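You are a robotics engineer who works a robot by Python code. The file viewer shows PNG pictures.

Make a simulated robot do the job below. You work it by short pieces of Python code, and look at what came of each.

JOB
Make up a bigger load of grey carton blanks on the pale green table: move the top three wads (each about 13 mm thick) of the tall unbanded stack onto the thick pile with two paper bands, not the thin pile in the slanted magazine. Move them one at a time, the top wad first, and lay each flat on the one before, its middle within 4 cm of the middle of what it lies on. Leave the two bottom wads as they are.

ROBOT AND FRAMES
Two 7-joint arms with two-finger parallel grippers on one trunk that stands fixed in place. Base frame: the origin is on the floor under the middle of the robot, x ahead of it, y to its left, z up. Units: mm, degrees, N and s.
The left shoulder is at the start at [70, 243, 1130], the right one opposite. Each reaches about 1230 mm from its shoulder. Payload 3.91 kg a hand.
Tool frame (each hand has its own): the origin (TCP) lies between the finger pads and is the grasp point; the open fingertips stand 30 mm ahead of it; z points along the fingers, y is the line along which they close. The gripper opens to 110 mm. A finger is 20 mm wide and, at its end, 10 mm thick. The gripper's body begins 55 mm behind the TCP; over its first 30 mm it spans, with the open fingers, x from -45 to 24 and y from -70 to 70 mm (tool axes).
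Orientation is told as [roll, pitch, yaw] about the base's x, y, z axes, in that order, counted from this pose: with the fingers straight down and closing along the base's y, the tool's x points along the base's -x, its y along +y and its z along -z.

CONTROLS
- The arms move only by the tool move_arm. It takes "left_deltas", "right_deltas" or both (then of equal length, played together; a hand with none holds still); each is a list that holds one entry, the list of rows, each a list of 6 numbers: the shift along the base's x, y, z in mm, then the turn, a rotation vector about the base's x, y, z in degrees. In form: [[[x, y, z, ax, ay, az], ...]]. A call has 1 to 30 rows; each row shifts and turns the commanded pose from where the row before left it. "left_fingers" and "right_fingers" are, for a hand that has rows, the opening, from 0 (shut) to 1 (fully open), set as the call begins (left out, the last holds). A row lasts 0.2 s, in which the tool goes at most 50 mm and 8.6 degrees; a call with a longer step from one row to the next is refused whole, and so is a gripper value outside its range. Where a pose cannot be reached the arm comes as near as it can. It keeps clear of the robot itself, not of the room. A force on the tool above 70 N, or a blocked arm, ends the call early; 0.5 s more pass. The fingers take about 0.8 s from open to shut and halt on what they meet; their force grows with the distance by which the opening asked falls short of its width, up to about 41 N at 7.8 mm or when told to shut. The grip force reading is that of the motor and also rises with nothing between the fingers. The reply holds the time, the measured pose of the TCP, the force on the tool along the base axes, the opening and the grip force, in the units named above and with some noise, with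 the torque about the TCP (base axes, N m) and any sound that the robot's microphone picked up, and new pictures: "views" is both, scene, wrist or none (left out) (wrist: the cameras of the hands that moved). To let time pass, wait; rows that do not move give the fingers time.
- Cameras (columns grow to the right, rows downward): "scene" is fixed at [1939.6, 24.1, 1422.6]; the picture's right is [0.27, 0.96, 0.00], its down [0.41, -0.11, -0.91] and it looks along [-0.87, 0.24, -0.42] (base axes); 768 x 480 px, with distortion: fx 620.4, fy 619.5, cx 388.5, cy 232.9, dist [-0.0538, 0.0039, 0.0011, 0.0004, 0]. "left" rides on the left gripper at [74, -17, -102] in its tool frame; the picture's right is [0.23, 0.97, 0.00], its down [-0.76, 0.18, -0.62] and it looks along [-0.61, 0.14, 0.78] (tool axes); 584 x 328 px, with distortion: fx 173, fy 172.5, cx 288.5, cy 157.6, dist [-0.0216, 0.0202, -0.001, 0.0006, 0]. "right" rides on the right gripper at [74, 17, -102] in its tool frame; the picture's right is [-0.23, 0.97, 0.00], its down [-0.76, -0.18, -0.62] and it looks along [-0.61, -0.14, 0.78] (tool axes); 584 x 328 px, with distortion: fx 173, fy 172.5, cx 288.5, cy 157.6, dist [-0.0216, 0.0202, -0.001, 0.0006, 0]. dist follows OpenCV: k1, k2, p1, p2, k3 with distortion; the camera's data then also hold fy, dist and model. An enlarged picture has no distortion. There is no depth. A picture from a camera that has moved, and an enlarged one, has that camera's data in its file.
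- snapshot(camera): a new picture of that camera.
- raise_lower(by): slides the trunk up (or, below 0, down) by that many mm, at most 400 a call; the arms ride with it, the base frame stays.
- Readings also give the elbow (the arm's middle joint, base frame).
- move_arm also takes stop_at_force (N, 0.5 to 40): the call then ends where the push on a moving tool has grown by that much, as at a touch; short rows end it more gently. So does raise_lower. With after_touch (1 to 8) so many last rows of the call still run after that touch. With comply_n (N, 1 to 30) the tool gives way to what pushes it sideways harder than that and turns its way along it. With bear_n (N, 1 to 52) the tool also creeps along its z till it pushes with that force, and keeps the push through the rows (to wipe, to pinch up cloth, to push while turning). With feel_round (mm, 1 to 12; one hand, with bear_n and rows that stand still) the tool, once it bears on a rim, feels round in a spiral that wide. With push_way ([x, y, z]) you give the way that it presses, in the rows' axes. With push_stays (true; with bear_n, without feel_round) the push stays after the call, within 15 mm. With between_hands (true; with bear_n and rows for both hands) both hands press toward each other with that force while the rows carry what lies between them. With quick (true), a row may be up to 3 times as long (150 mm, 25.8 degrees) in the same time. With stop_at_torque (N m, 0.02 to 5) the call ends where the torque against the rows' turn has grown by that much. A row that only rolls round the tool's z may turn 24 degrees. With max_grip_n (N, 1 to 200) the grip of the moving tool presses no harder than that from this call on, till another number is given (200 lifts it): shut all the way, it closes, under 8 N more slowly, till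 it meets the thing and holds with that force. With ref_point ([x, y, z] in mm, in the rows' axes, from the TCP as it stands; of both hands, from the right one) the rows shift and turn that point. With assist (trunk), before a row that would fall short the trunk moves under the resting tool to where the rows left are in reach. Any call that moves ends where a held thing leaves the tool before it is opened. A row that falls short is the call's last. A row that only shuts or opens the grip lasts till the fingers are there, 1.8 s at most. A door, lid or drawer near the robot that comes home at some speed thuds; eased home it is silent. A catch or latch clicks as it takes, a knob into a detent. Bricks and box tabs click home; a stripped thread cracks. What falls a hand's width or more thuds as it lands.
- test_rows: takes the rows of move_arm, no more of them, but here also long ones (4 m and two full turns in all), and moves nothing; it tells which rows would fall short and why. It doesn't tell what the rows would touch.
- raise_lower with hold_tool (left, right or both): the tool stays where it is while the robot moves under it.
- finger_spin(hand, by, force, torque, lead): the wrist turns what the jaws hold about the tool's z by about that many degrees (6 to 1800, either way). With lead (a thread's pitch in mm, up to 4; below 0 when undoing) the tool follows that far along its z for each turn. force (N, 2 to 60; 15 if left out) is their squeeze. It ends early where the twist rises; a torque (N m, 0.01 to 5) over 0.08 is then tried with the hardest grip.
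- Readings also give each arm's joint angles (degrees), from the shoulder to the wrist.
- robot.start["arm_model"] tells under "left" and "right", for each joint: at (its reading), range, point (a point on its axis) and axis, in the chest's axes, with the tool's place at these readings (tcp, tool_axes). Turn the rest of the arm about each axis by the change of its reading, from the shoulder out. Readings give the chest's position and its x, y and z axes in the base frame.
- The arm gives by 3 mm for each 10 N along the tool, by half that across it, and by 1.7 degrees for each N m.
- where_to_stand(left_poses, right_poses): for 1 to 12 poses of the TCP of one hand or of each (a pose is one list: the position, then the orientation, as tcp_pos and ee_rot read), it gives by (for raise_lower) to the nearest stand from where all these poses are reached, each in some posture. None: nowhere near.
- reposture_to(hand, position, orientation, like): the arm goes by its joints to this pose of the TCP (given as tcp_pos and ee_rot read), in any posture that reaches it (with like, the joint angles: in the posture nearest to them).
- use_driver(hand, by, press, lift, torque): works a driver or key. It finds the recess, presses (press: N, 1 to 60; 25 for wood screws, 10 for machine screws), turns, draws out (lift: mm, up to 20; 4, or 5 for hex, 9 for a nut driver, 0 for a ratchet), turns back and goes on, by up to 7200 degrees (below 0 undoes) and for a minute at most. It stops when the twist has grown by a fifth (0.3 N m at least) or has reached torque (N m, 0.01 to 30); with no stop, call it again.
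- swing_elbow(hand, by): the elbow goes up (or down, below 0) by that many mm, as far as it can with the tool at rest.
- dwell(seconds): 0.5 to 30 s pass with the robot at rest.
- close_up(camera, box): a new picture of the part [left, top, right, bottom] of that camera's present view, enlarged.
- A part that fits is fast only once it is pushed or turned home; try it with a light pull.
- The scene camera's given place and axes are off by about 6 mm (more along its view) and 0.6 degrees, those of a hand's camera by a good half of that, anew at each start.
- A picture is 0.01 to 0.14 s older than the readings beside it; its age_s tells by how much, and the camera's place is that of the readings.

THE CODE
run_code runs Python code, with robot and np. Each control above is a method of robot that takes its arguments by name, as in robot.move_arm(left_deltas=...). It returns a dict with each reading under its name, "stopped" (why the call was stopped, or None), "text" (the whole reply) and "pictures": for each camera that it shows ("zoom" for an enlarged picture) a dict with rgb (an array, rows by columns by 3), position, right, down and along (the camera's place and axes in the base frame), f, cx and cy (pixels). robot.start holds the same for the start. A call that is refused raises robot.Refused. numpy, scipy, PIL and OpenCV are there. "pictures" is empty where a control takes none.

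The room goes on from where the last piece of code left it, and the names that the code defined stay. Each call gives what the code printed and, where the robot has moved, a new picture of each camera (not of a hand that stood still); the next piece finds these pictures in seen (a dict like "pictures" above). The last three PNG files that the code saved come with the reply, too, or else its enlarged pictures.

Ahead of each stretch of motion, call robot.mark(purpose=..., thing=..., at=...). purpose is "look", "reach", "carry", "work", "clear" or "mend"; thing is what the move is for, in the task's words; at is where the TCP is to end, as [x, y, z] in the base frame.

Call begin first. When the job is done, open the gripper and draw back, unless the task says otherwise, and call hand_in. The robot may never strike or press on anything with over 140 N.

Request:
begin()

```text
The code runs in /workdir/runs/start0.
time_s: 0.0
left_tcp_pos: [469.7, 540.4, 1025.4]
left_ee_rot: [0.1, 0.0, 0.0]
left_force: [1.2, 0.0, 0.2]
left_wrist_torque: [-0.01, -0.02, 0.0]
left_opening: 110.3
left_grip_force: 0.0
left_joint angles: [-10.8, 74.6, 33.0, 131.2, 92.1, -116.0, 35.7]
left_elbow: [78.8, 767.7, 1001.8]
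right_tcp_pos: [638.8, 51.9, 1082.8]
right_ee_rot: [-0.1, 0.1, -0.2]
right_force: [-0.2, 0.1, -0.1]
right_wrist_torque: [-0.01, 0.0, 0.01]
right_opening: 110.0
right_grip_force: 0.0
right_joint angles: [87.0, 23.2, -69.8, 111.5, -85.9, 108.5, -91.6]
right_elbow: [583.6, -423.1, 1113.2]
trunk travel left (down, up): [-575.0, 365.0]
chest position: [8.5, 3.6, 1129.2]
chest axes: [[1.0, -0.0004, -0.0074], [0.0004, 1.0, -0.0037], [0.0074, 0.0037, 1.0]]
at 0 s; pictures: scene, right, left
```

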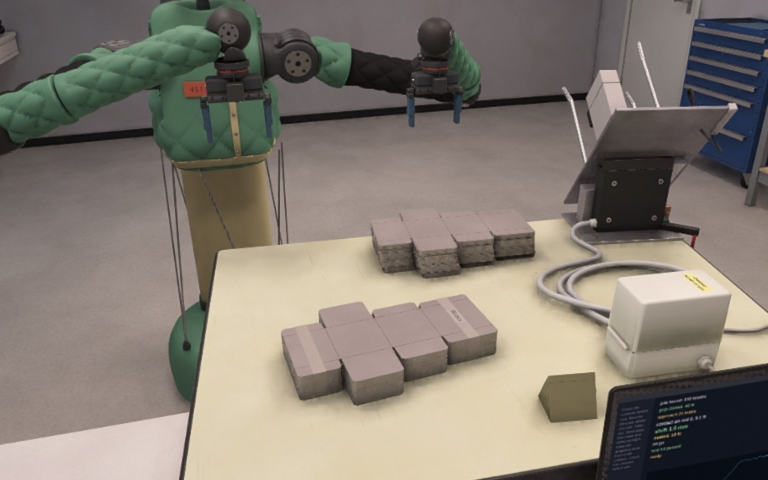

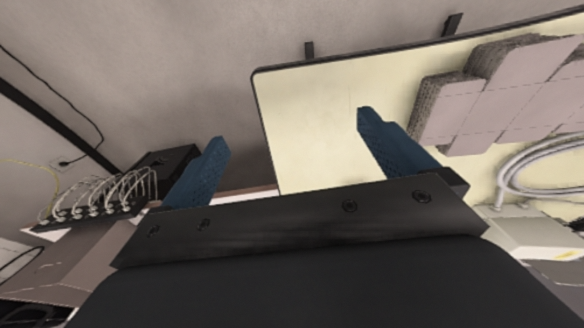

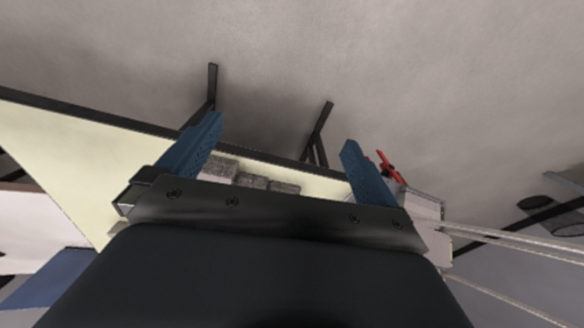

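```python
from PIL import Image
import cv2, json
print(robot.start.keys())
for k,v in robot.start['pictures'].items():
    print(k,{a:(b if a!='rgb' else b.shape) for a,b in v.items()})
z1=robot.close_up(camera='scene',box=[360,185,552,305])
Image.fromarray(z1['pictures']['zoom']['rgb']).save('z1.png')
z2=robot.close_up(camera='scene',box=[265,270,513,425])
Image.fromarray(z2['pictures']['zoom']['rgb']).save('z2.png')
z3=robot.close_up(camera='right',box=[384,20,584,180])
Image.fromarray(z3['pictures']['zoom']['rgb']).save('z3.png')
for z in (z1,z2,z3):
    print({a:(b if a!='rgb' else b.shape) for a,b in z['pictures']['zoom'].items()})
print(robot.start['arm_model'])
```

```text
dict_keys(['stopped', 'text', 'time_s', 'left_tcp_pos', 'left_ee_rot', 'left_force', 'left_wrist_torque', 'left_opening', 'left_grip_force', 'left_joint angles', 'left_elbow', 'right_tcp_pos', 'right_ee_rot', 'right_force', 'right_wrist_torque', 'right_opening', 'right_grip_force', 'right_joint angles', 'right_elbow', 'trunk travel left (down, up)', 'chest position', 'chest axes', 'pictures', 'arm_model'])
scene {'position': array([1939.6,   24.1, 1422.6]), 'right': array([0.27  , 0.9629, 0.    ]), 'down': array([ 0.407 , -0.1141, -0.9063]), 'along': array([-0.8726,  0.2447, -0.4227]), 'f': 620.4, 'cx': 388.5, 'cy': 232.9, 'fy': 619.5, 'dist': array([-0.0538,  0.0039,  0.0011,  0.0004,  0.    ]), 'model': 'radial', 'age_s': 0.082, 'rgb': (480, 768, 3)}
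right {'position': array([ 566.4,   69.4, 1183. ]), 'right': array([ 0.2291,  0.9734, -0.0025]), 'down': array([ 0.7622, -0.1777,  0.6224]), 'along': array([ 0.6054, -0.1445, -0.7826]), 'f': 173.0, 'cx': 288.5, 'cy': 157.6, 'fy': 172.5, 'dist': array([-0.0216,  0.0202, -0.001 ,  0.0006,  0.    ]), 'model': 'radial', 'age_s': 0.081, 'rgb': (328, 584, 3)}
left {'position': array([ 396.2,  524.5, 1129.1]), 'right': array([-0.2265,  0.974 , -0.0016]), 'down': array([0.7625, 0.1784, 0.6219]), 'along': array([ 0.606 ,  0.1396, -0.7831]), 'f': 173.0, 'cx': 288.5, 'cy': 157.6, 'fy': 172.5, 'dist': array([-0.0216,  0.0202, -0.001 ,  0.0006,  0.    ]), 'model': 'radial', 'age_s': 0.079, 'rgb': (328, 584, 3)}
{'position': array([1939.6,   24.1, 1422.6]), 'right': array([0.27  , 0.9629, 0.    ]), 'down': array([ 0.407 , -0.1141, -0.9063]), 'along': array([-0.8726,  0.2447, -0.4227]), 'f': 2467.4, 'cx': 114.1, 'cy': 191.7, 'age_s': 0.082, 'rgb': (480, 768, 3)}
{'position': array([1939.6,   24.1, 1422.6]), 'right': array([0.27  , 0.9629, 0.    ]), 'down': array([ 0.407 , -0.1141, -0.9063]), 'along': array([-0.8726,  0.2447, -0.4227]), 'f': 1903.8, 'cx': 382.5, 'cy': -114.2, 'age_s': 0.082, 'rgb': (480, 768, 3)}
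{'position': array([ 566.4,   69.4, 1183. ]), 'right': array([ 0.2291,  0.9734, -0.0025]), 'down': array([ 0.7622, -0.1777,  0.6224]), 'along': array([ 0.6054, -0.1445, -0.7826]), 'f': 352.9, 'cx': -85.3, 'cy': 281.0, 'age_s': 0.081, 'rgb': (327, 584, 3)}
{'left': {'at': [-10.76, 74.57, 32.95, 131.22, 92.12, -116.02, 35.72], 'range': [[-66.0, 170.0], [-23.0, 147.0], [-147.0, 147.0], [2.0, 144.0], [-164.0, 164.0], [-115.0, 115.0], [-172.0, 172.0]], 'point': [[61.6, 151.7, 1.8], [61.6, 238.3, 2.1], [53.9, 394.8, -39.8], [69.9, 765.4, -124.0], [206.6, 711.6, -51.1], [452.1, 532.3, 100.0], [452.8, 532.7, 45.1]], 'axis': [[0.0, -1.0, -0.0037], [0.9838, 0.0007, -0.1794], [0.0478, -0.9649, 0.2582], [0.39, -0.22, -0.8942], [-0.7231, 0.528, -0.4453], [-0.5841, -0.8116, -0.0137], [-0.014, -0.0068, 0.9999]], 'slides': [False, False, False, False, False, False, False], 'tcp': [454.7, 533.6, -89.9], 'tool_axes': [[-0.9999, 0.0004, -0.014], [0.0003, 1.0, 0.0068], [0.014, 0.0068, -0.9999]]}, 'right': {'at': [86.97, 23.17, -69.85, 111.46, -85.94, 108.5, -91.56], 'range': [[-66.0, 170.0], [-23.0, 147.0], [-147.0, 147.0], [2.0, 144.0], [-164.0, 164.0], [-115.0, 115.0], [-172.0, 172.0]], 'point': [[61.6, -160.1, 0.6], [61.6, -246.7, 0.3], [210.6, -310.5, -6.7], [572.6, -427.4, -10.8], [613.1, -278.2, 43.8], [620.5, 43.0, 153.6], [621.3, 43.3, 98.7]], 'axis': [[0.0, -1.0, -0.0037], [-0.0454, 0.0037, -0.999], [0.9184, -0.3933, -0.0432], [-0.0928, -0.3202, 0.9428], [0.022, 0.946, 0.3235], [-0.9995, 0.0279, -0.0137], [0.0138, 0.0061, -0.9999]], 'slides': [False, False, False, False, False, False, False], 'tcp': [623.2, 44.1, -36.3], 'tool_axes': [[-0.9999, 0.0007, -0.0138], [0.0006, 1.0, 0.0061], [0.0138, 0.0061, -0.9999]]}}
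at 0 s; pictures: z1.png, z2.png, z3.png
```

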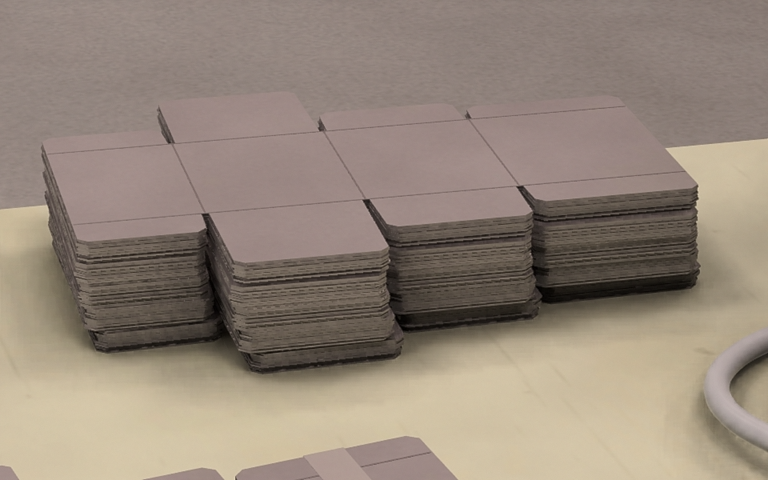

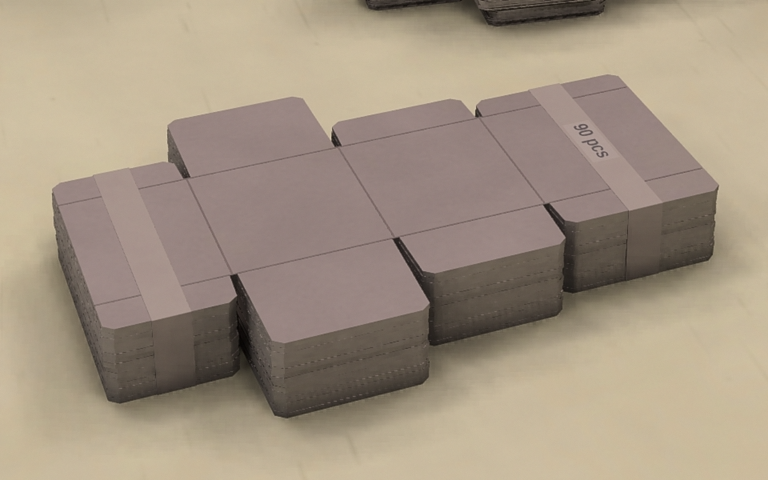

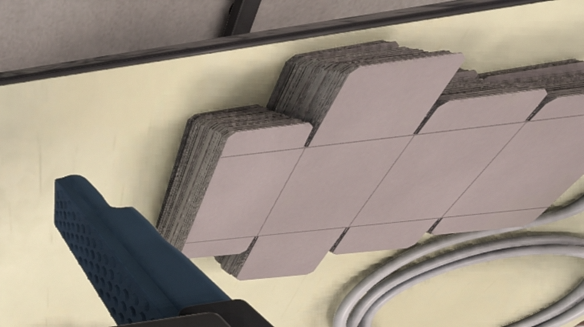

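```python
def zoom(cam,box,name,scale=1):
    z=robot.close_up(camera=cam,box=box)['pictures']['zoom']
    im=Image.fromarray(z['rgb'])
    if scale!=1: im=im.resize((int(im.width*scale),int(im.height*scale)),Image.LANCZOS)
    im.save(name); return z
Z1=z1['pictures']['zoom'];Z2=z2['pictures']['zoom'];Z3=z3['pictures']['zoom']
Za=zoom('scene',[364,200,476,284],'a.png',1.5)
Zb=zoom('scene',[440,195,552,279],'b.png',1.5)
Zc=zoom('left',[180,130,320,210],'c.png',2)
for z in (Za,Zb,Zc): print({a:(b if a!='rgb' else b.shape) for a,b in z.items()})
```

```text
{'position': array([1939.6,   24.1, 1422.6]), 'right': array([0.27  , 0.9629, 0.    ]), 'down': array([ 0.407 , -0.1141, -0.9063]), 'along': array([-0.8726,  0.2447, -0.4227]), 'f': 3536.6, 'cx': 204.1, 'cy': 188.1, 'age_s': 0.082, 'rgb': (480, 768, 3)}
{'position': array([1939.6,   24.1, 1422.6]), 'right': array([0.27  , 0.9629, 0.    ]), 'down': array([ 0.407 , -0.1141, -0.9063]), 'along': array([-0.8726,  0.2447, -0.4227]), 'f': 3525.9, 'cx': -229.1, 'cy': 216.9, 'age_s': 0.082, 'rgb': (480, 768, 3)}
{'position': array([ 396.2,  524.5, 1129.1]), 'right': array([-0.2265,  0.974 , -0.0016]), 'down': array([0.7625, 0.1784, 0.6219]), 'along': array([ 0.606 ,  0.1396, -0.7831]), 'f': 700.7, 'cx': 449.4, 'cy': 112.4, 'age_s': 0.079, 'rgb': (327, 584, 3)}
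at 0 s; pictures: a.png, b.png, c.png
```

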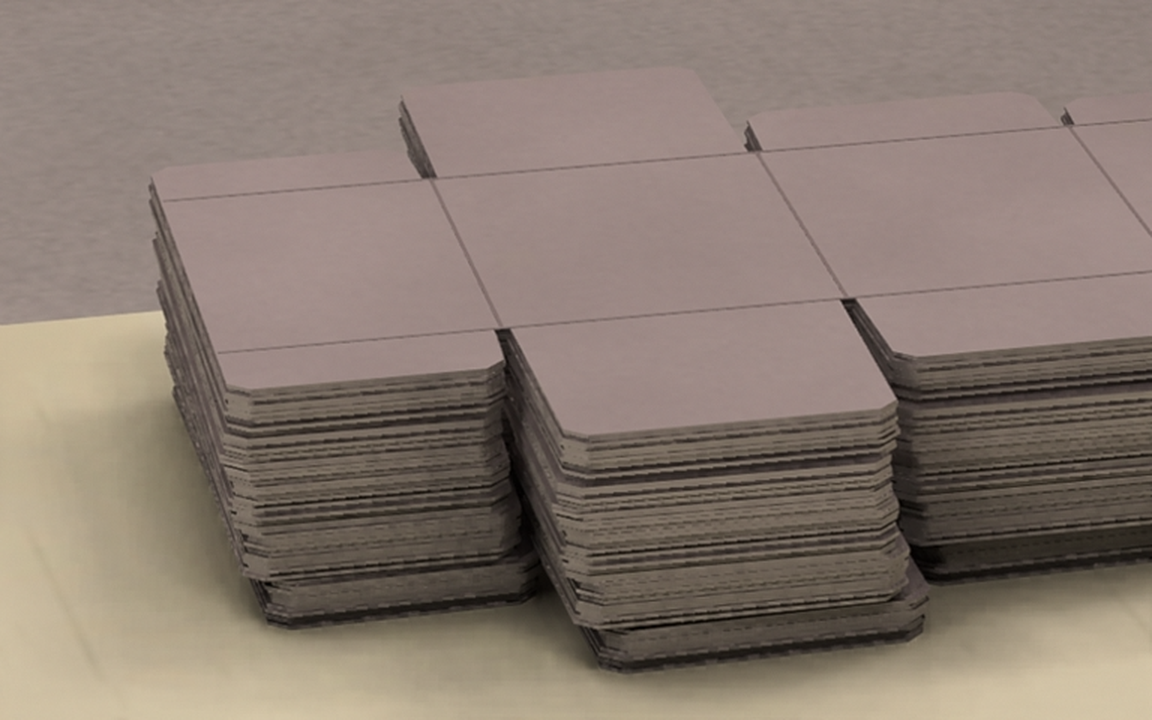

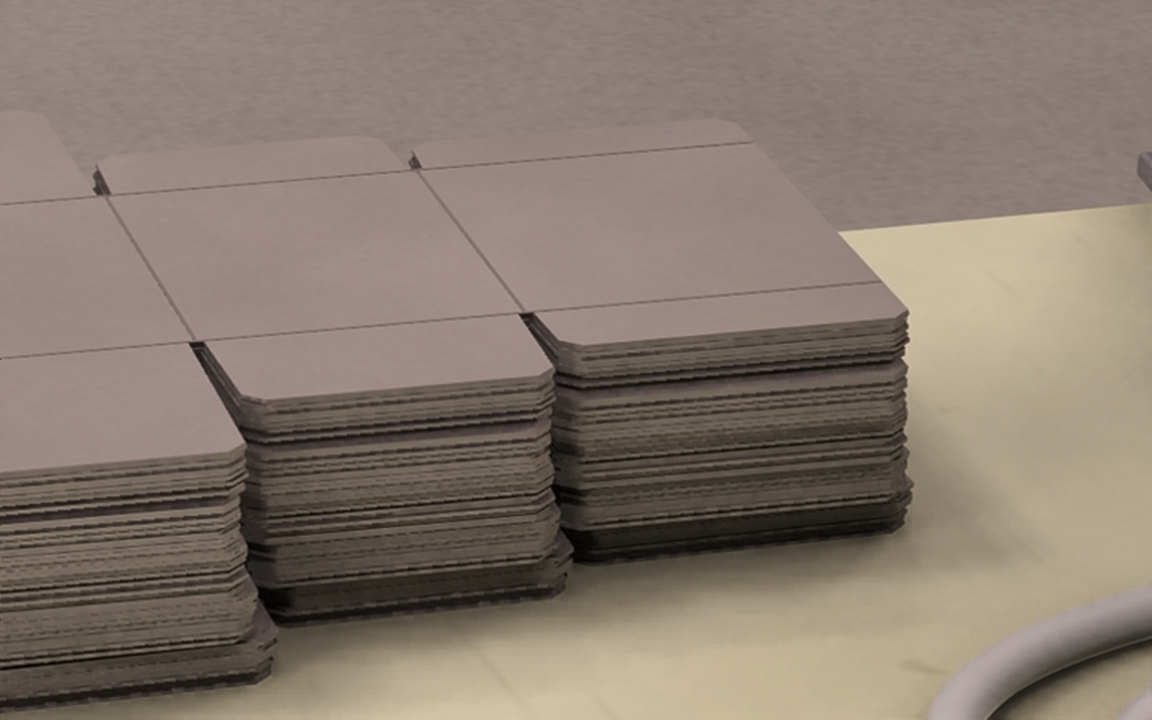

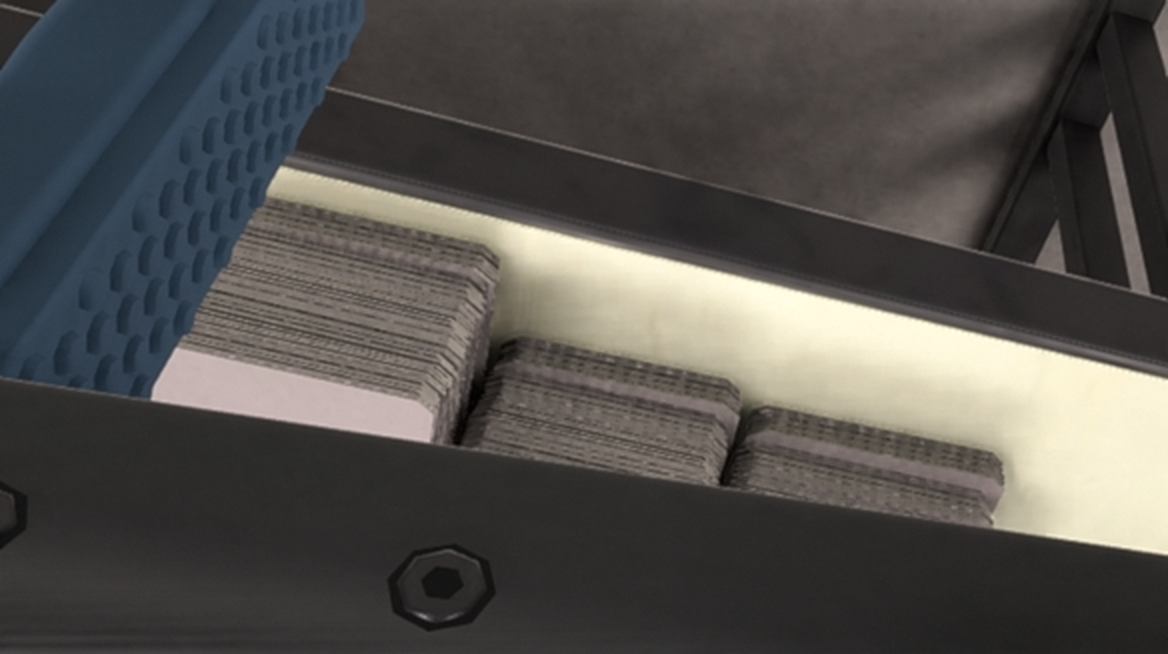

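```python
def ray(p,uv):
    u,v=uv
    fy=p.get('fy',p['f'])
    if 'dist' in p and p['dist'] is not None:
        K=np.array([[p['f'],0,p['cx']],[0,fy,p['cy']],[0,0,1]])
        x,y=cv2.undistortPoints(np.array([[[u,v]]],float),K,np.array(p['dist']))[0,0]
    else:
        x=(u-p['cx'])/p['f'];y=(v-p['cy'])/fy
    d=np.array(p['along'])+x*np.array(p['right'])+y*np.array(p['down'])
    return np.array(p['position'],float),d/np.linalg.norm(d)
def tri(*obs):
    A=np.zeros((3,3));b=np.zeros(3);R=[]
    for p,uv in obs:
        o,d=ray(p,uv);M=np.eye(3)-np.outer(d,d);A+=M;b+=M@o;R.append((o,M))
    X=np.linalg.solve(A,b)
    return X,[np.linalg.norm(M@(X-o)) for o,M in R]
def onz(p,uv,z):
    o,d=ray(p,uv);return o+d*(z-o[2])/d[2]
def proj(p,X):
    X=np.array(X,float)-p['position']
    c=np.array([X@p['right'],X@p['down'],X@p['along']])
    fy=p.get('fy',p['f'])
    if 'dist' in p and p['dist'] is not None:
        K=np.array([[p['f'],0,p['cx']],[0,fy,p['cy']],[0,0,1]])
        return cv2.projectPoints(c.reshape(1,3),np.zeros(3),np.zeros(3),K,np.array(p['dist']))[0][0,0]
    return np.array([p['f']*c[0]/c[2]+p['cx'],fy*c[1]/c[2]+p['cy']])
np.set_printoptions(precision=1,suppress=True)
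S0=robot.start['pictures']
for n,a,b in [('A1',(173,144),(305,148)),('A2',(324,131),(415,135)),('A3',(470,119),(528,120)),('B1',(203,212),(258,236)),('B2',(364,199),(346,227)),('B3',(519,185),(440,218)),('A0',(47,153),(221,157)),('B0',(72,225),(184,243))]:
    print(n,tri((Z1,a),(Z3,b)))
print('table corner',tri((S0['scene'],(218,251)),(S0['right'],(254,73))))
Zd=zoom('right',[430,30,584,170],'d.png',2)
Ze=zoom('right',[390,40,500,170],'e.png',2)
```

```text
A1 (array([746.1, 388.6, 865.3]), [np.float64(5.710934529268859), np.float64(5.710934529268897)])
A2 (array([754.7, 474.9, 866.4]), [np.float64(5.314379266870436), np.float64(5.314379266870338)])
A3 (array([762.2, 560.1, 866.6]), [np.float64(5.341588711278021), np.float64(5.341588711278157)])
B1 (array([836.1, 378. , 866.9]), [np.float64(4.975710266185014), np.float64(4.975710266184807)])
B2 (array([845.6, 463.5, 866.7]), [np.float64(5.814455056577555), np.float64(5.814455056577839)])
B3 (array([854.3, 548.4, 867.9]), [np.float64(5.591850590412871), np.float64(5.591850590413091)])
A0 (array([737.7, 318.2, 865.2]), [np.float64(5.773115542369134), np.float64(5.7731155423692195)])
B0 (array([829.5, 307.7, 865.1]), [np.float64(6.299507818341394), np.float64(6.299507818341337)])
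table corner (array([632.2, -15. , 795.9]), [np.float64(5.115408875296196), np.float64(5.115408875296223)])
at 0 s; pictures: d.png, e.png
```

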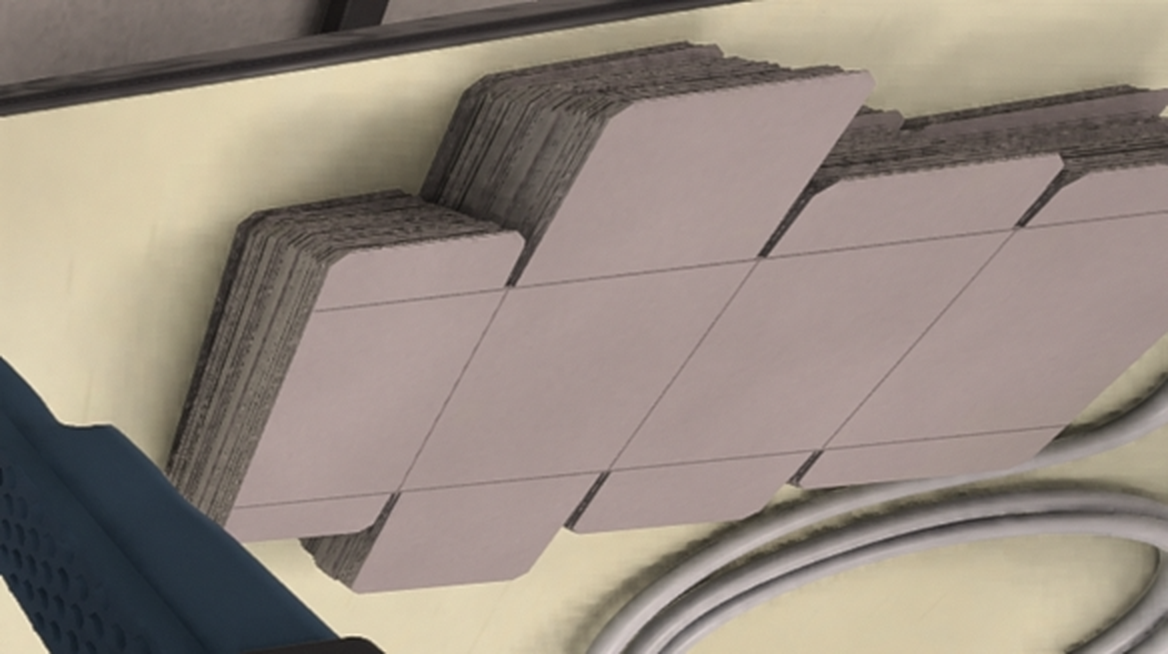

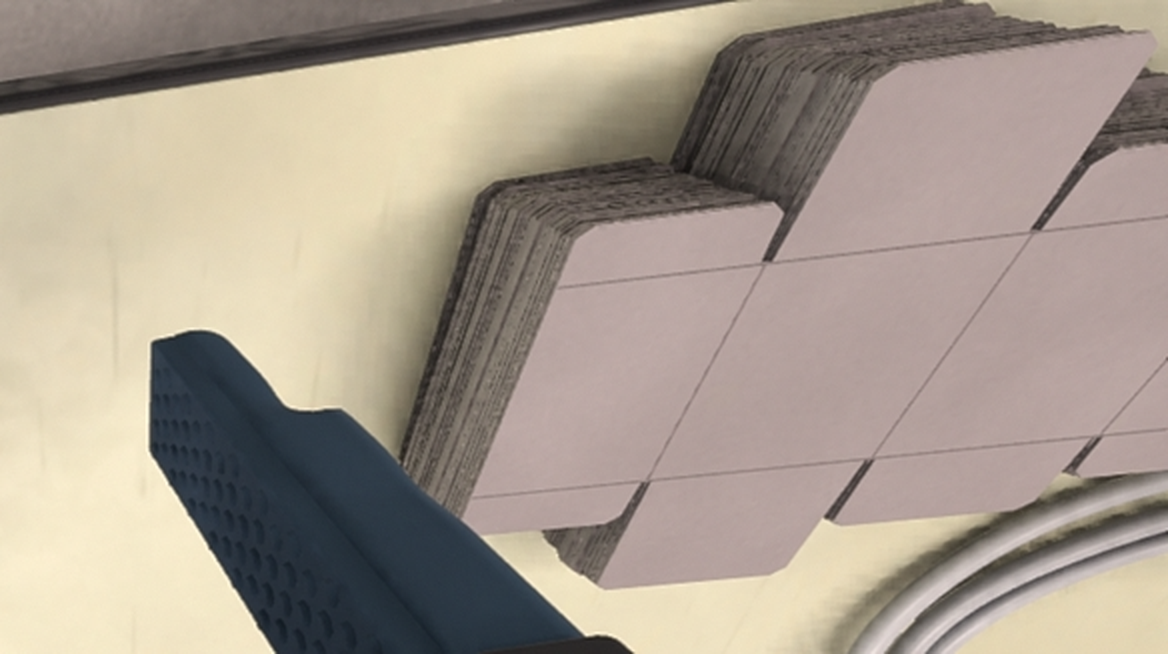

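```python
zt=866
pts={'A0':(47,153),'A1':(173,144),'A2':(324,131),'A3':(470,119),'A4':(626,106),'B0':(72,225),'B1':(203,212),'B2':(364,199),'B3':(519,185),'B4':(683,172),
'f1a':(85,241),'f1b':(198,232),'f2a':(245,264),'f2b':(380,251),'f3a':(398,226),'f3b':(524,215),'f4a':(547,201),'f4b':(692,188),
'r1a':(48,138),'r2a':(165,100),'r2b':(285,92),'r3a':(328,112),'r3b':(445,104),'r4a':(478,105),'r4b':(610,95)}
for k,v in pts.items(): print(k,onz(Z1,v,zt))
print('right cam')
for k,v in {'A0':(316,311),'A1':(509,287),'A2':(761,258),'A3':(1018,228),'B0':(235,507),'B1':(398,491),'B2':(609,470),'B3':(822,449),'B4':(1062,426),'r2a':(635,101),'r2b':(868,72),'r1a':(342,254),'r1b':(517,231),'r3a':(838,181),'r3b':(1059,154),'f2a':(358,592),'f2b':(515,579),'f3a':(577,532),'f3b':(745,519),'f1a':(232,541),'f1b':(360,531)}.items():
    print(k,onz(Zd,(v[0]/2,v[1]/2),zt))
print('pile')
# pile height: top and bottom of the same corner
for top,bot in [((284,343),(286,417)),((114,329),(118,403)),((716,190),(712,256))]:
    for zb in (798,):
        B=onz(Z2,bot,zb)
        o,d=ray(Z2,top); t=((B[:2]-o[:2])@d[:2])/(d[:2]@d[:2]); print(B,o+t*d)
print('stack')
for top,bot in [((245,264),(256,373)),((692,188),(690,288))]:
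    B=onz(Z1,bot,798)
    o,d=ray(Z1,top); t=((B[:2]-o[:2])@d[:2])/(d[:2]@d[:2]); print(B,o+t*d)
```

```text
A0 [731.9 324.3 866. ]
A1 [738.9 394.9 866. ]
A2 [744.6 482.  866. ]
A3 [751. 568. 866.]
A4 [757.7 662.1 866. ]
B0 [824.  314.3 866. ]
B1 [827.4 384.4 866. ]
B2 [835.2 471.4 866. ]
B3 [841.1 557.9 866. ]
B4 [849.6 650.6 866. ]
f1a [844.  315.9 866. ]
f1b [849.6 374.7 866. ]
f2a [891.  386.4 866. ]
f2b [895.6 457.  866. ]
f3a [870.8 476.6 866. ]
f3b [876.2 545.  866. ]
f4a [863.7 563.8 866. ]
f4b [869.6 645.5 866. ]
r1a [712.1 329.9 866. ]
r2a [677.4 408.7 866. ]
r2b [684.8 479.7 866. ]
r3a [719.6 493.6 866. ]
r3b [726.8 562.7 866. ]
r4a [733.3 580.5 866. ]
r4b [740.3 660.5 866. ]
right cam
A0 [736.3 310.9 866. ]
A1 [743.1 379.9 866. ]
A2 [752.5 466.8 866. ]
A3 [761.6 551.4 866. ]
B0 [826.4 301.4 866. ]
B1 [834. 371. 866.]
B2 [843.2 458.  866. ]
B3 [852.3 542.6 866. ]
B4 [862.5 634.5 866. ]
r2a [683.5 394.  866. ]
r2b [691.5 464.1 866. ]
r1a [715.2 314.  866. ]
r1b [721.  373.9 866. ]
r3a [728.  476.8 866. ]
r3b [735.4 545.4 866. ]
f2a [894.  372.5 866. ]
f2b [902.5 444.6 866. ]
f3a [877.7 460.5 866. ]
f3b [887.1 532.4 866. ]
f1a [846.6 304.5 866. ]
f1b [854.1 361.5 866. ]
pile
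[1225.2  175.8  798. ] [1225.2  175.8  842.7]
[1193.    98.7  798. ] [1193.1   99.4  842.8]
[1160.9  429.9  798. ] [1160.4  429.1  841. ]
stack
[883.7 396.5 798. ] [881.4 389.7 860.9]
[857.4 658.1 798. ] [855.  654.  858.4]
at 0 s; pictures: none, as the robot has not moved
```

```python
from scipy.spatial.transform import Rotation as Rot
R0=np.diag([-1.,1.,-1.])
def Rtool(rpy): return Rot.from_euler('xyz',rpy,degrees=True).as_matrix()@R0
def rpy_of(R): return Rot.from_matrix(R@R0.T).as_euler('xyz',degrees=True)
pp={'A0':(58,205),'A1':(188,178),'A2':(340,147),'A3':(479,117),'A4':(627,87),'B0':(95,305),'B1':(234,274),'B2':(395,237),'B3':(546,203),'B4':(703,168),'r2a':(175,120),'r2b':(295,97),'f2a':(284,343),'f2b':(422,309)}
for k,v in pp.items(): print(k,onz(Z2,v,843))
print('table edge (scene)',[onz(S0['scene'],v,798) for v in [(218,251),(300,244),(370,237),(560,219),(185,470)]])
print('table edge (right)',[onz(Zd,(v[0]/2,v[1]/2),798) for v in [(0,116),(400,52),(760,2)]])
Zf=robot.close_up(camera='right',box=[330,90,490,200])['pictures']['zoom']
im=cv2.resize(Zf['rgb'],None,fx=2,fy=2,interpolation=cv2.INTER_CUBIC)
im=np.clip(255*(im/255.)**0.6,0,255).astype(np.uint8)
P=np.array(robot.start['right_tcp_pos']);R=Rtool(robot.start['right_ee_rot'])
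for loop in ([(10,55,-30),(10,55,30),(-10,55,30),(-10,55,-30)],[(10,55,30),(10,65,30),(10,65,10)],[(10,55,0),(-10,55,0)]):
    q=[proj(Zf,P+R@np.array(a))*2 for a in loop]
    cv2.polylines(im,[np.int32(q)],False,(255,0,0),1)
Image.fromarray(im).save('f.png')
Zg=zoom('scene',[395,45,475,135],'g.png',1.5)
```

```text
A0 [1081.9   86.1  843. ]
A1 [1075.3  157.   843. ]
A2 [1067.8  244.   843. ]
A3 [1058.9  328.3  843. ]
A4 [1051.   422.4  843. ]
B0 [1172.3   93.2  843. ]
B1 [1166.2  163.7  843. ]
B2 [1157.7  250.1  843. ]
B3 [1150.   335.7  843. ]
B4 [1141.7  429.8  843. ]
r2a [1015.2  160.5  843. ]
r2b [1009.3  232.1  843. ]
f2a [1225.6  175.7  843. ]
f2b [1218.5  246.3  843. ]
table edge (scene) [array([639.2,  -9.9, 798. ]), array([653.4, 173.7, 798. ]), array([660.4, 337.7, 798. ]), array([686.6, 823.1, 798. ]), array([1290.2,  -72.5,  798. ])]
table edge (right) [array([655. , 212.3, 798. ]), array([668.2, 364.6, 798. ]), array([681.9, 492.6, 798. ])]
at 0 s; pictures: f.png, g.png
```

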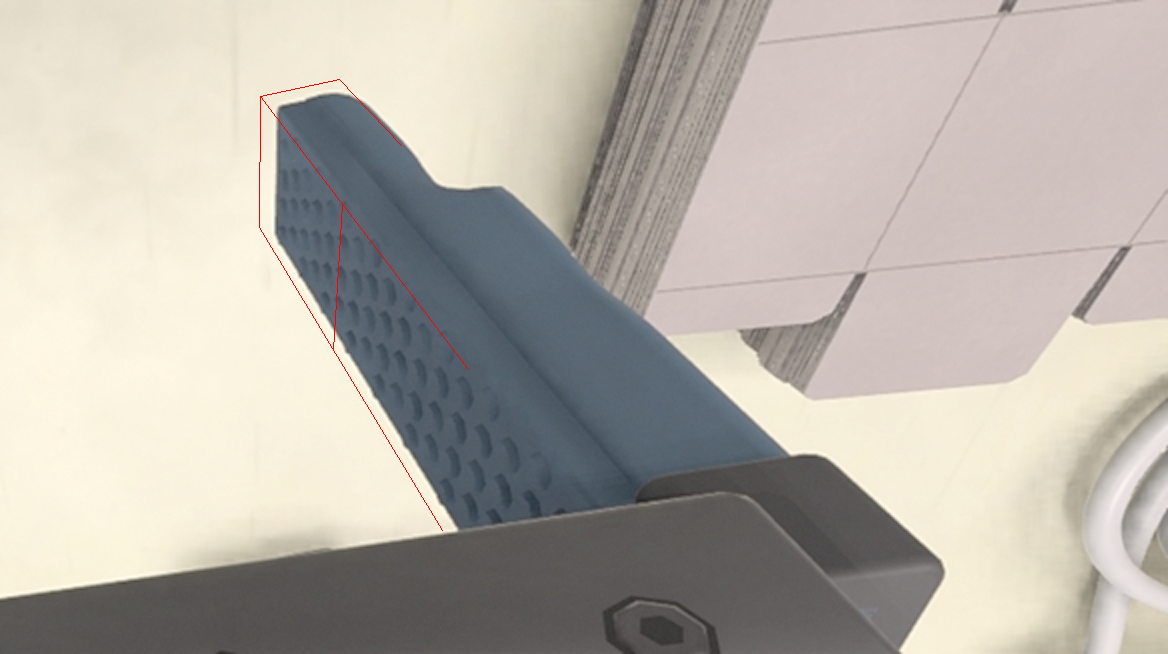

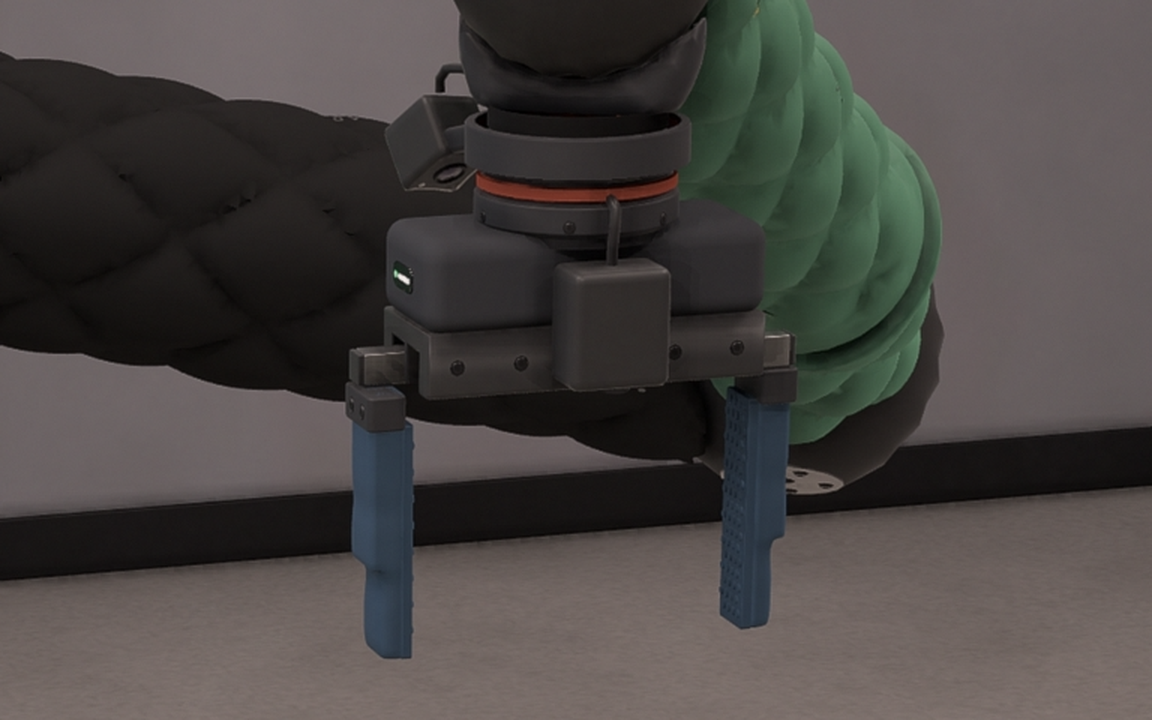

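```python
def Rgrip(yaw,tilt,roll=0):
    c,s=np.cos(np.radians(tilt)),np.sin(np.radians(tilt))
    z=np.array([c,0,-s]);x=np.array([s,0,c]);y=np.cross(z,x)
    return Rot.from_euler('z',yaw,degrees=True).as_matrix()@Rot.from_euler('x',roll,degrees=True).as_matrix()@np.column_stack([x,y,z])
def rows_from(Ps,Rs):
    return [list(map(float,np.r_[Ps[i+1]-Ps[i],Rot.from_matrix(Rs[i+1]@Rs[i].T).as_rotvec(degrees=True)])) for i in range(len(Ps)-1)]
def ease(n,a=0.2):
    t=(np.arange(n)+0.5)/n
    v=np.minimum(1,np.minimum(t,1-t)/a) if a>0 else np.ones(n)
    return np.r_[0,np.cumsum(v)/v.sum()]
P0=np.array(robot.start['left_tcp_pos']);Rs0=Rtool(robot.start['left_ee_rot'])
P1=np.array([610,441,935.]);R1=Rgrip(-6,15)
def turn_path(sgn,n=28):
    Rm=R1@Rot.from_euler('z',180,degrees=True).as_matrix()
    rv=Rot.from_matrix(Rm@Rs0.T).as_rotvec()
    s=ease(n,0.12)
    Rs=[Rot.from_rotvec(rv*t).as_matrix()@Rs0@Rot.from_euler('z',sgn*180*t,degrees=True).as_matrix() for t in s]
    Ps=[P0+(P1-P0)*t for t in s]
    return Ps,Rs
for sgn in (1,-1):
    Ps,Rs=turn_path(sgn);rows=rows_from(Ps,Rs)
    print(sgn,np.max(np.linalg.norm(np.array(rows)[:,3:],axis=1)))
    print(robot.test_rows(left_deltas=[rows])['text'])
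# own model
AM=robot.start['arm_model']['left']
CP=np.array(robot.start['chest position']);CA=np.array(robot.start['chest axes']).T
def fk(q):
    T=np.eye(4);pts=[]
    for i in range(7):
        a=np.array(AM['axis'][i]);p=np.array(AM['point'][i])
        pts.append(CP+CA@(T[:3,:3]@p+T[:3,3]))
        Ri=Rot.from_rotvec(a/np.linalg.norm(a)*np.radians(q[i]-AM['at'][i])).as_matrix()
        Ti=np.eye(4);Ti[:3,:3]=Ri;Ti[:3,3]=p-Ri@p;T=T@Ti
    return CP+CA@(T[:3,:3]@np.array(AM['tcp'])+T[:3,3]),CA@T[:3,:3]@np.array(AM['tool_axes']).T,pts
from scipy.optimize import least_squares
def ik(P,R,q0):
    f=lambda q:np.r_[fk(q)[0]-P,5*Rot.from_matrix(fk(q)[1]@R.T).as_rotvec(degrees=True),0.02*(q-q0)]
    return least_squares(f,q0).x
for sgn in (1,-1):
    q=np.array(AM['at'])
    for P,R in zip(*turn_path(sgn)): q=ik(P,R,q)
    print(sgn,q,fk(q)[2][3])
    for P,R in [((690,432,871),Rgrip(-6,15)),((690,432,930),Rgrip(-6,15)),((860,300,930),Rgrip(0,15)),((1020,190,862),Rgrip(5,15))]:
        q=ik(np.array(P),R,q);print('  ',q,fk(q)[2][3],fk(q)[2][5])
```

```text
1 8.090779408574573
every row is in reach
-1 7.7128502558946845
every row is in reach
1 [ -25.3   67.9   14.8  138.1   11.7  -39.4 -121.5] [ 19.4 746.3 938.2]
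   [  -5.    60.    -5.4  127.5   10.1  -37.9 -129. ] [ 83.2 708.4 854.3] [507.6 451.1 920.2]
   [  -1.8   64.4   -4.2  130.1   15.5  -41.6 -128.3] [ 99.8 728.2 892.3] [507.6 451.1 979.2]
   [  28.6   37.9  -24.9  114.3    5.4  -57.5 -138.8] [308.7 561.9 763.1] [676.6 300.  979.2]
   [  39.4   19.5  -31.9   88.   -10.6  -51.7 -135.2] [422.4 403.7 750.9] [837.3 174.  911.2]
-1 [  3.4   7.6  29.2 138.   37.5 -73.7 163.1] [134.7 331.4 599.2]
   [  5.3   5.   24.2 127.5  33.7 -64.6 158. ] [153.6 304.5 598. ] [507.6 451.2 920.2]
   [ 10.    7.   24.1 130.1  32.3 -71.2 162.2] [196.1 322.7 609. ] [507.6 451.2 979.2]
   [ 23.1  -5.5  10.7 114.3   5.7 -62.5 166.5] [315.1 197.2 648.5] [676.6 300.  979.2]
   [ 32.6 -14.5   9.1  88.  -13.3 -43.2 174.3] [384.2 111.8 707.7] [837.3 174.  911.2]
at 0 s; pictures: scene
```

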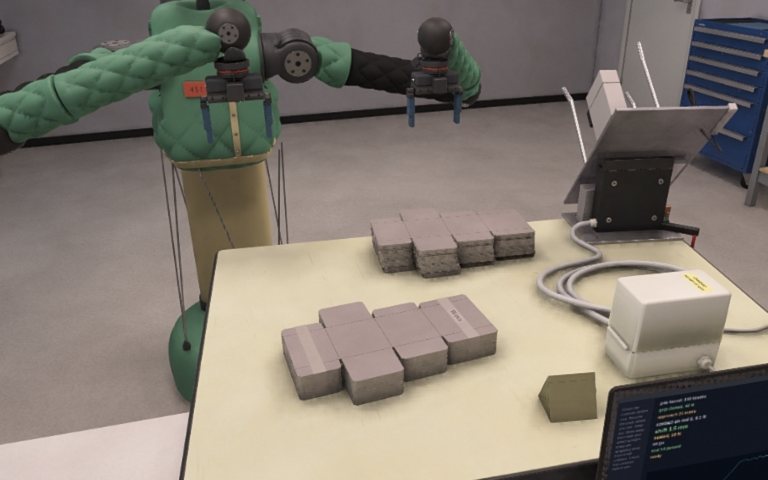

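```python
CP0=CP.copy()
def ik_el(P,R,q0,ez):
    f=lambda q:np.r_[fk(q)[0]-P,5*Rot.from_matrix(fk(q)[1]@R.T).as_rotvec(degrees=True),0.3*(fk(q)[2][3][2]-ez),0.002*(q-q0)]
    return least_squares(f,q0).x
way=[((690,432,871),Rgrip(-6,15)),((690,432,930),Rgrip(-6,15)),((780,360,930),Rgrip(-3,15)),((860,300,930),Rgrip(0,15)),((940,240,930),Rgrip(3,15)),((1020,190,862),Rgrip(5,15))]
for dz in (0,150,250):
    CP=CP0+[0,0,dz]
    q=np.array(AM['at'])
    Ps,Rs=turn_path(1);s=ease(28,0.12)
    for P,R,t in zip(Ps,Rs,s): q=ik(P+np.array([0,0,dz*(1-t)]),R,q)
    print('dz',dz,q,fk(q)[2][3])
    q1=q.copy()
    for P,R in way:
        q=ik(np.array(P),R,q)
    print('   pile',q,fk(q)[2][3])
    q=ik_el(P1,R1,q1,1080+dz*0.5);print('  high',q,fk(q)[2][3])
    for P,R in way:
        q=ik(np.array(P),R,q)
    print('   pile',q,fk(q)[2][3])
CP=CP0.copy()
```

```text
dz 0 [ -25.3   67.9   14.8  138.1   11.7  -39.4 -121.5] [ 19.4 746.3 938.2]
   pile [  39.8   20.   -32.7   88.   -10.5  -51.8 -134.3] [423.6 408.1 754.1]
  high [-52.7  83.4  33.5 138.1  -5.5 -38.4 -93.1] [  55.8  781.4 1080. ]
   pile [-82.7 149.3  53.9  88.    5.1 -55.  -61.4] [ 549.6  491.8 1169.6]
dz 150 [ -23.8   59.     0.5  129.5   -7.8  -30.2 -116.6] [  -8.   705.5 1010.2]
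   pile [  33.1   16.6  -31.7   78.3  -21.9  -39.6 -126.8] [382.8 377.1 858.3]
  high [-15.2  78.5 -18.9 129.5 -30.1 -37.4 -80.3] [  72.9  769.3 1155. ]
   pile [  40.    24.4  -47.5   78.3  -20.7  -43.7 -111.3] [413.5 440.5 910.5]
dz 250 [ -22.4   51.5   -5.2  121.2  -18.7  -23.2 -114.1] [ -24.9  663.2 1052.5]
   pile [  30.3   12.6  -29.3   68.6  -33.3  -30.6 -119.1] [366.5 342.2 937.3]
  high [ -3.8  73.7 -37.7 121.2 -44.5 -37.4 -70.7] [  88.3  754.6 1205. ]
   pile [ 40.2  23.2 -54.6  68.6 -30.8 -38.9 -96.2] [ 415.5  426.7 1005.2]
at 0 s; pictures: none, as the robot has not moved
```

```python
def show(r,side='left'):
    print('t',r['time_s'],'stop',r['stopped'])
    for k in ('tcp_pos','ee_rot','force','wrist_torque','opening','grip_force','joint angles','elbow'):
        print('  ',k,r.get(side+'_'+k))
    print('  ',[l for l in r['text'].split('\n') if 'sound' in l.lower() or 'mean' in l.lower() or 'chest pos' in l.lower()])
robot.mark(purpose='reach',thing='top wad of the tall unbanded stack',at=[610,441,935])
r=robot.raise_lower(by=250);show(r)
P0=np.array(r['left_tcp_pos']);Rs0=Rtool(r['left_ee_rot'])
Ps,Rs=turn_path(1,28)
rows=rows_from(Ps,Rs)
t=robot.test_rows(left_deltas=[rows])['text'];print(t)
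if 'every row is in reach' in t:
    r=robot.move_arm(left_deltas=[rows],left_fingers=1.0,views='both');show(r)
    Pc=P1.copy();Rc=R1.copy()
    print(rpy_of(R1))
```

```text
t 3.6 stop None
   tcp_pos [471.8, 542.4, 1277.2]
   ee_rot [0.0, 0.1, 0.0]
   force [-0.5, 0.2, -0.7]
   wrist_torque [0.0, -0.02, -0.01]
   opening 110.3
   grip_force 0.1
   joint angles [-10.5, 74.2, 32.8, 131.3, 92.0, -116.3, 35.7]
   elbow [73.7, 766.2, 1251.0]
   ['chest position: [10.2, 5.7, 1379.5]']
every row is in reach
t 10.3 stop None
   tcp_pos [606.5, 440.5, 936.5]
   ee_rot [-0.2, 75.0, 173.8]
   force [-0.4, 0.2, 0.1]
   wrist_torque [-0.02, 0.01, -0.01]
   opening 110.3
   grip_force 0.1
   joint angles [-23.7, 53.3, -5.4, 123.0, -22.0, -24.6, -110.1]
   elbow [-28.9, 672.5, 1063.7]
   ['chest position: [10.2, 4.3, 1378.0]']
[ -0.  75. 174.]
at 10 s; pictures: scene, right, left
```

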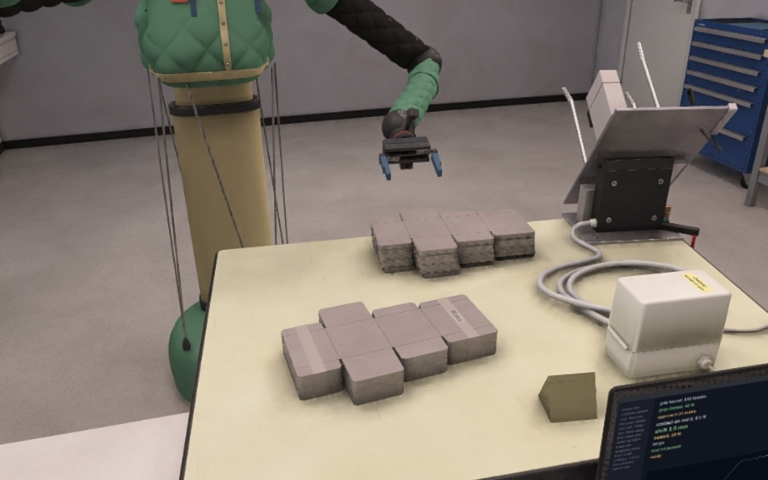

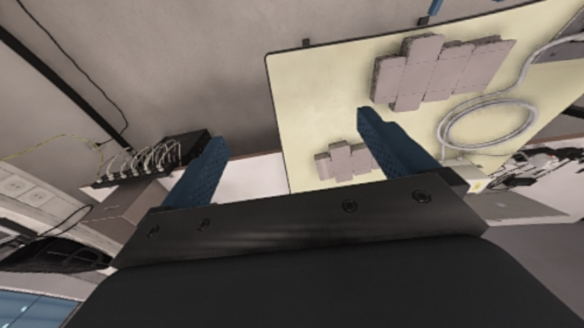

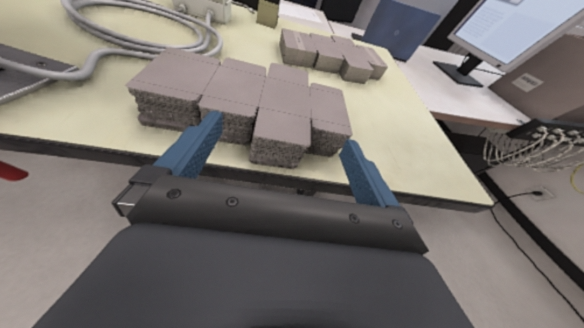

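```python
r1=r
def zoomsave(cam,box,name,scale=2,gamma=0.75):
    z=robot.close_up(camera=cam,box=box)['pictures']['zoom']
    im=cv2.resize(z['rgb'],None,fx=scale,fy=scale,interpolation=cv2.INTER_CUBIC)
    im=np.clip(255*(im/255.)**gamma,0,255).astype(np.uint8)
    Image.fromarray(im).save(name)
    z=dict(z);z['rgb']=im
    z['f']=z['f']*scale;z['cx']=(z['cx']+0.5)*scale-0.5;z['cy']=(z['cy']+0.5)*scale-0.5
    return z
L1a=zoomsave('left',[190,55,380,175],'a.png')
L1b=zoomsave('left',[120,40,290,150],'b.png')
L1c=zoomsave('left',[270,20,395,92],'c.png')
print({a:b for a,b in L1a.items() if a!='rgb'})
```

```text
{'position': array([ 529.7,  465.1, 1034.1]), 'right': array([-0. , -1. ,  0.2]), 'down': array([-0.8, -0.1, -0.6]), 'along': array([ 0.6, -0.2, -0.8]), 'f': 936.4, 'cx': 604.1, 'cy': 559.5, 'age_s': 0.081}
at 10 s; pictures: a.png, b.png, c.png
```

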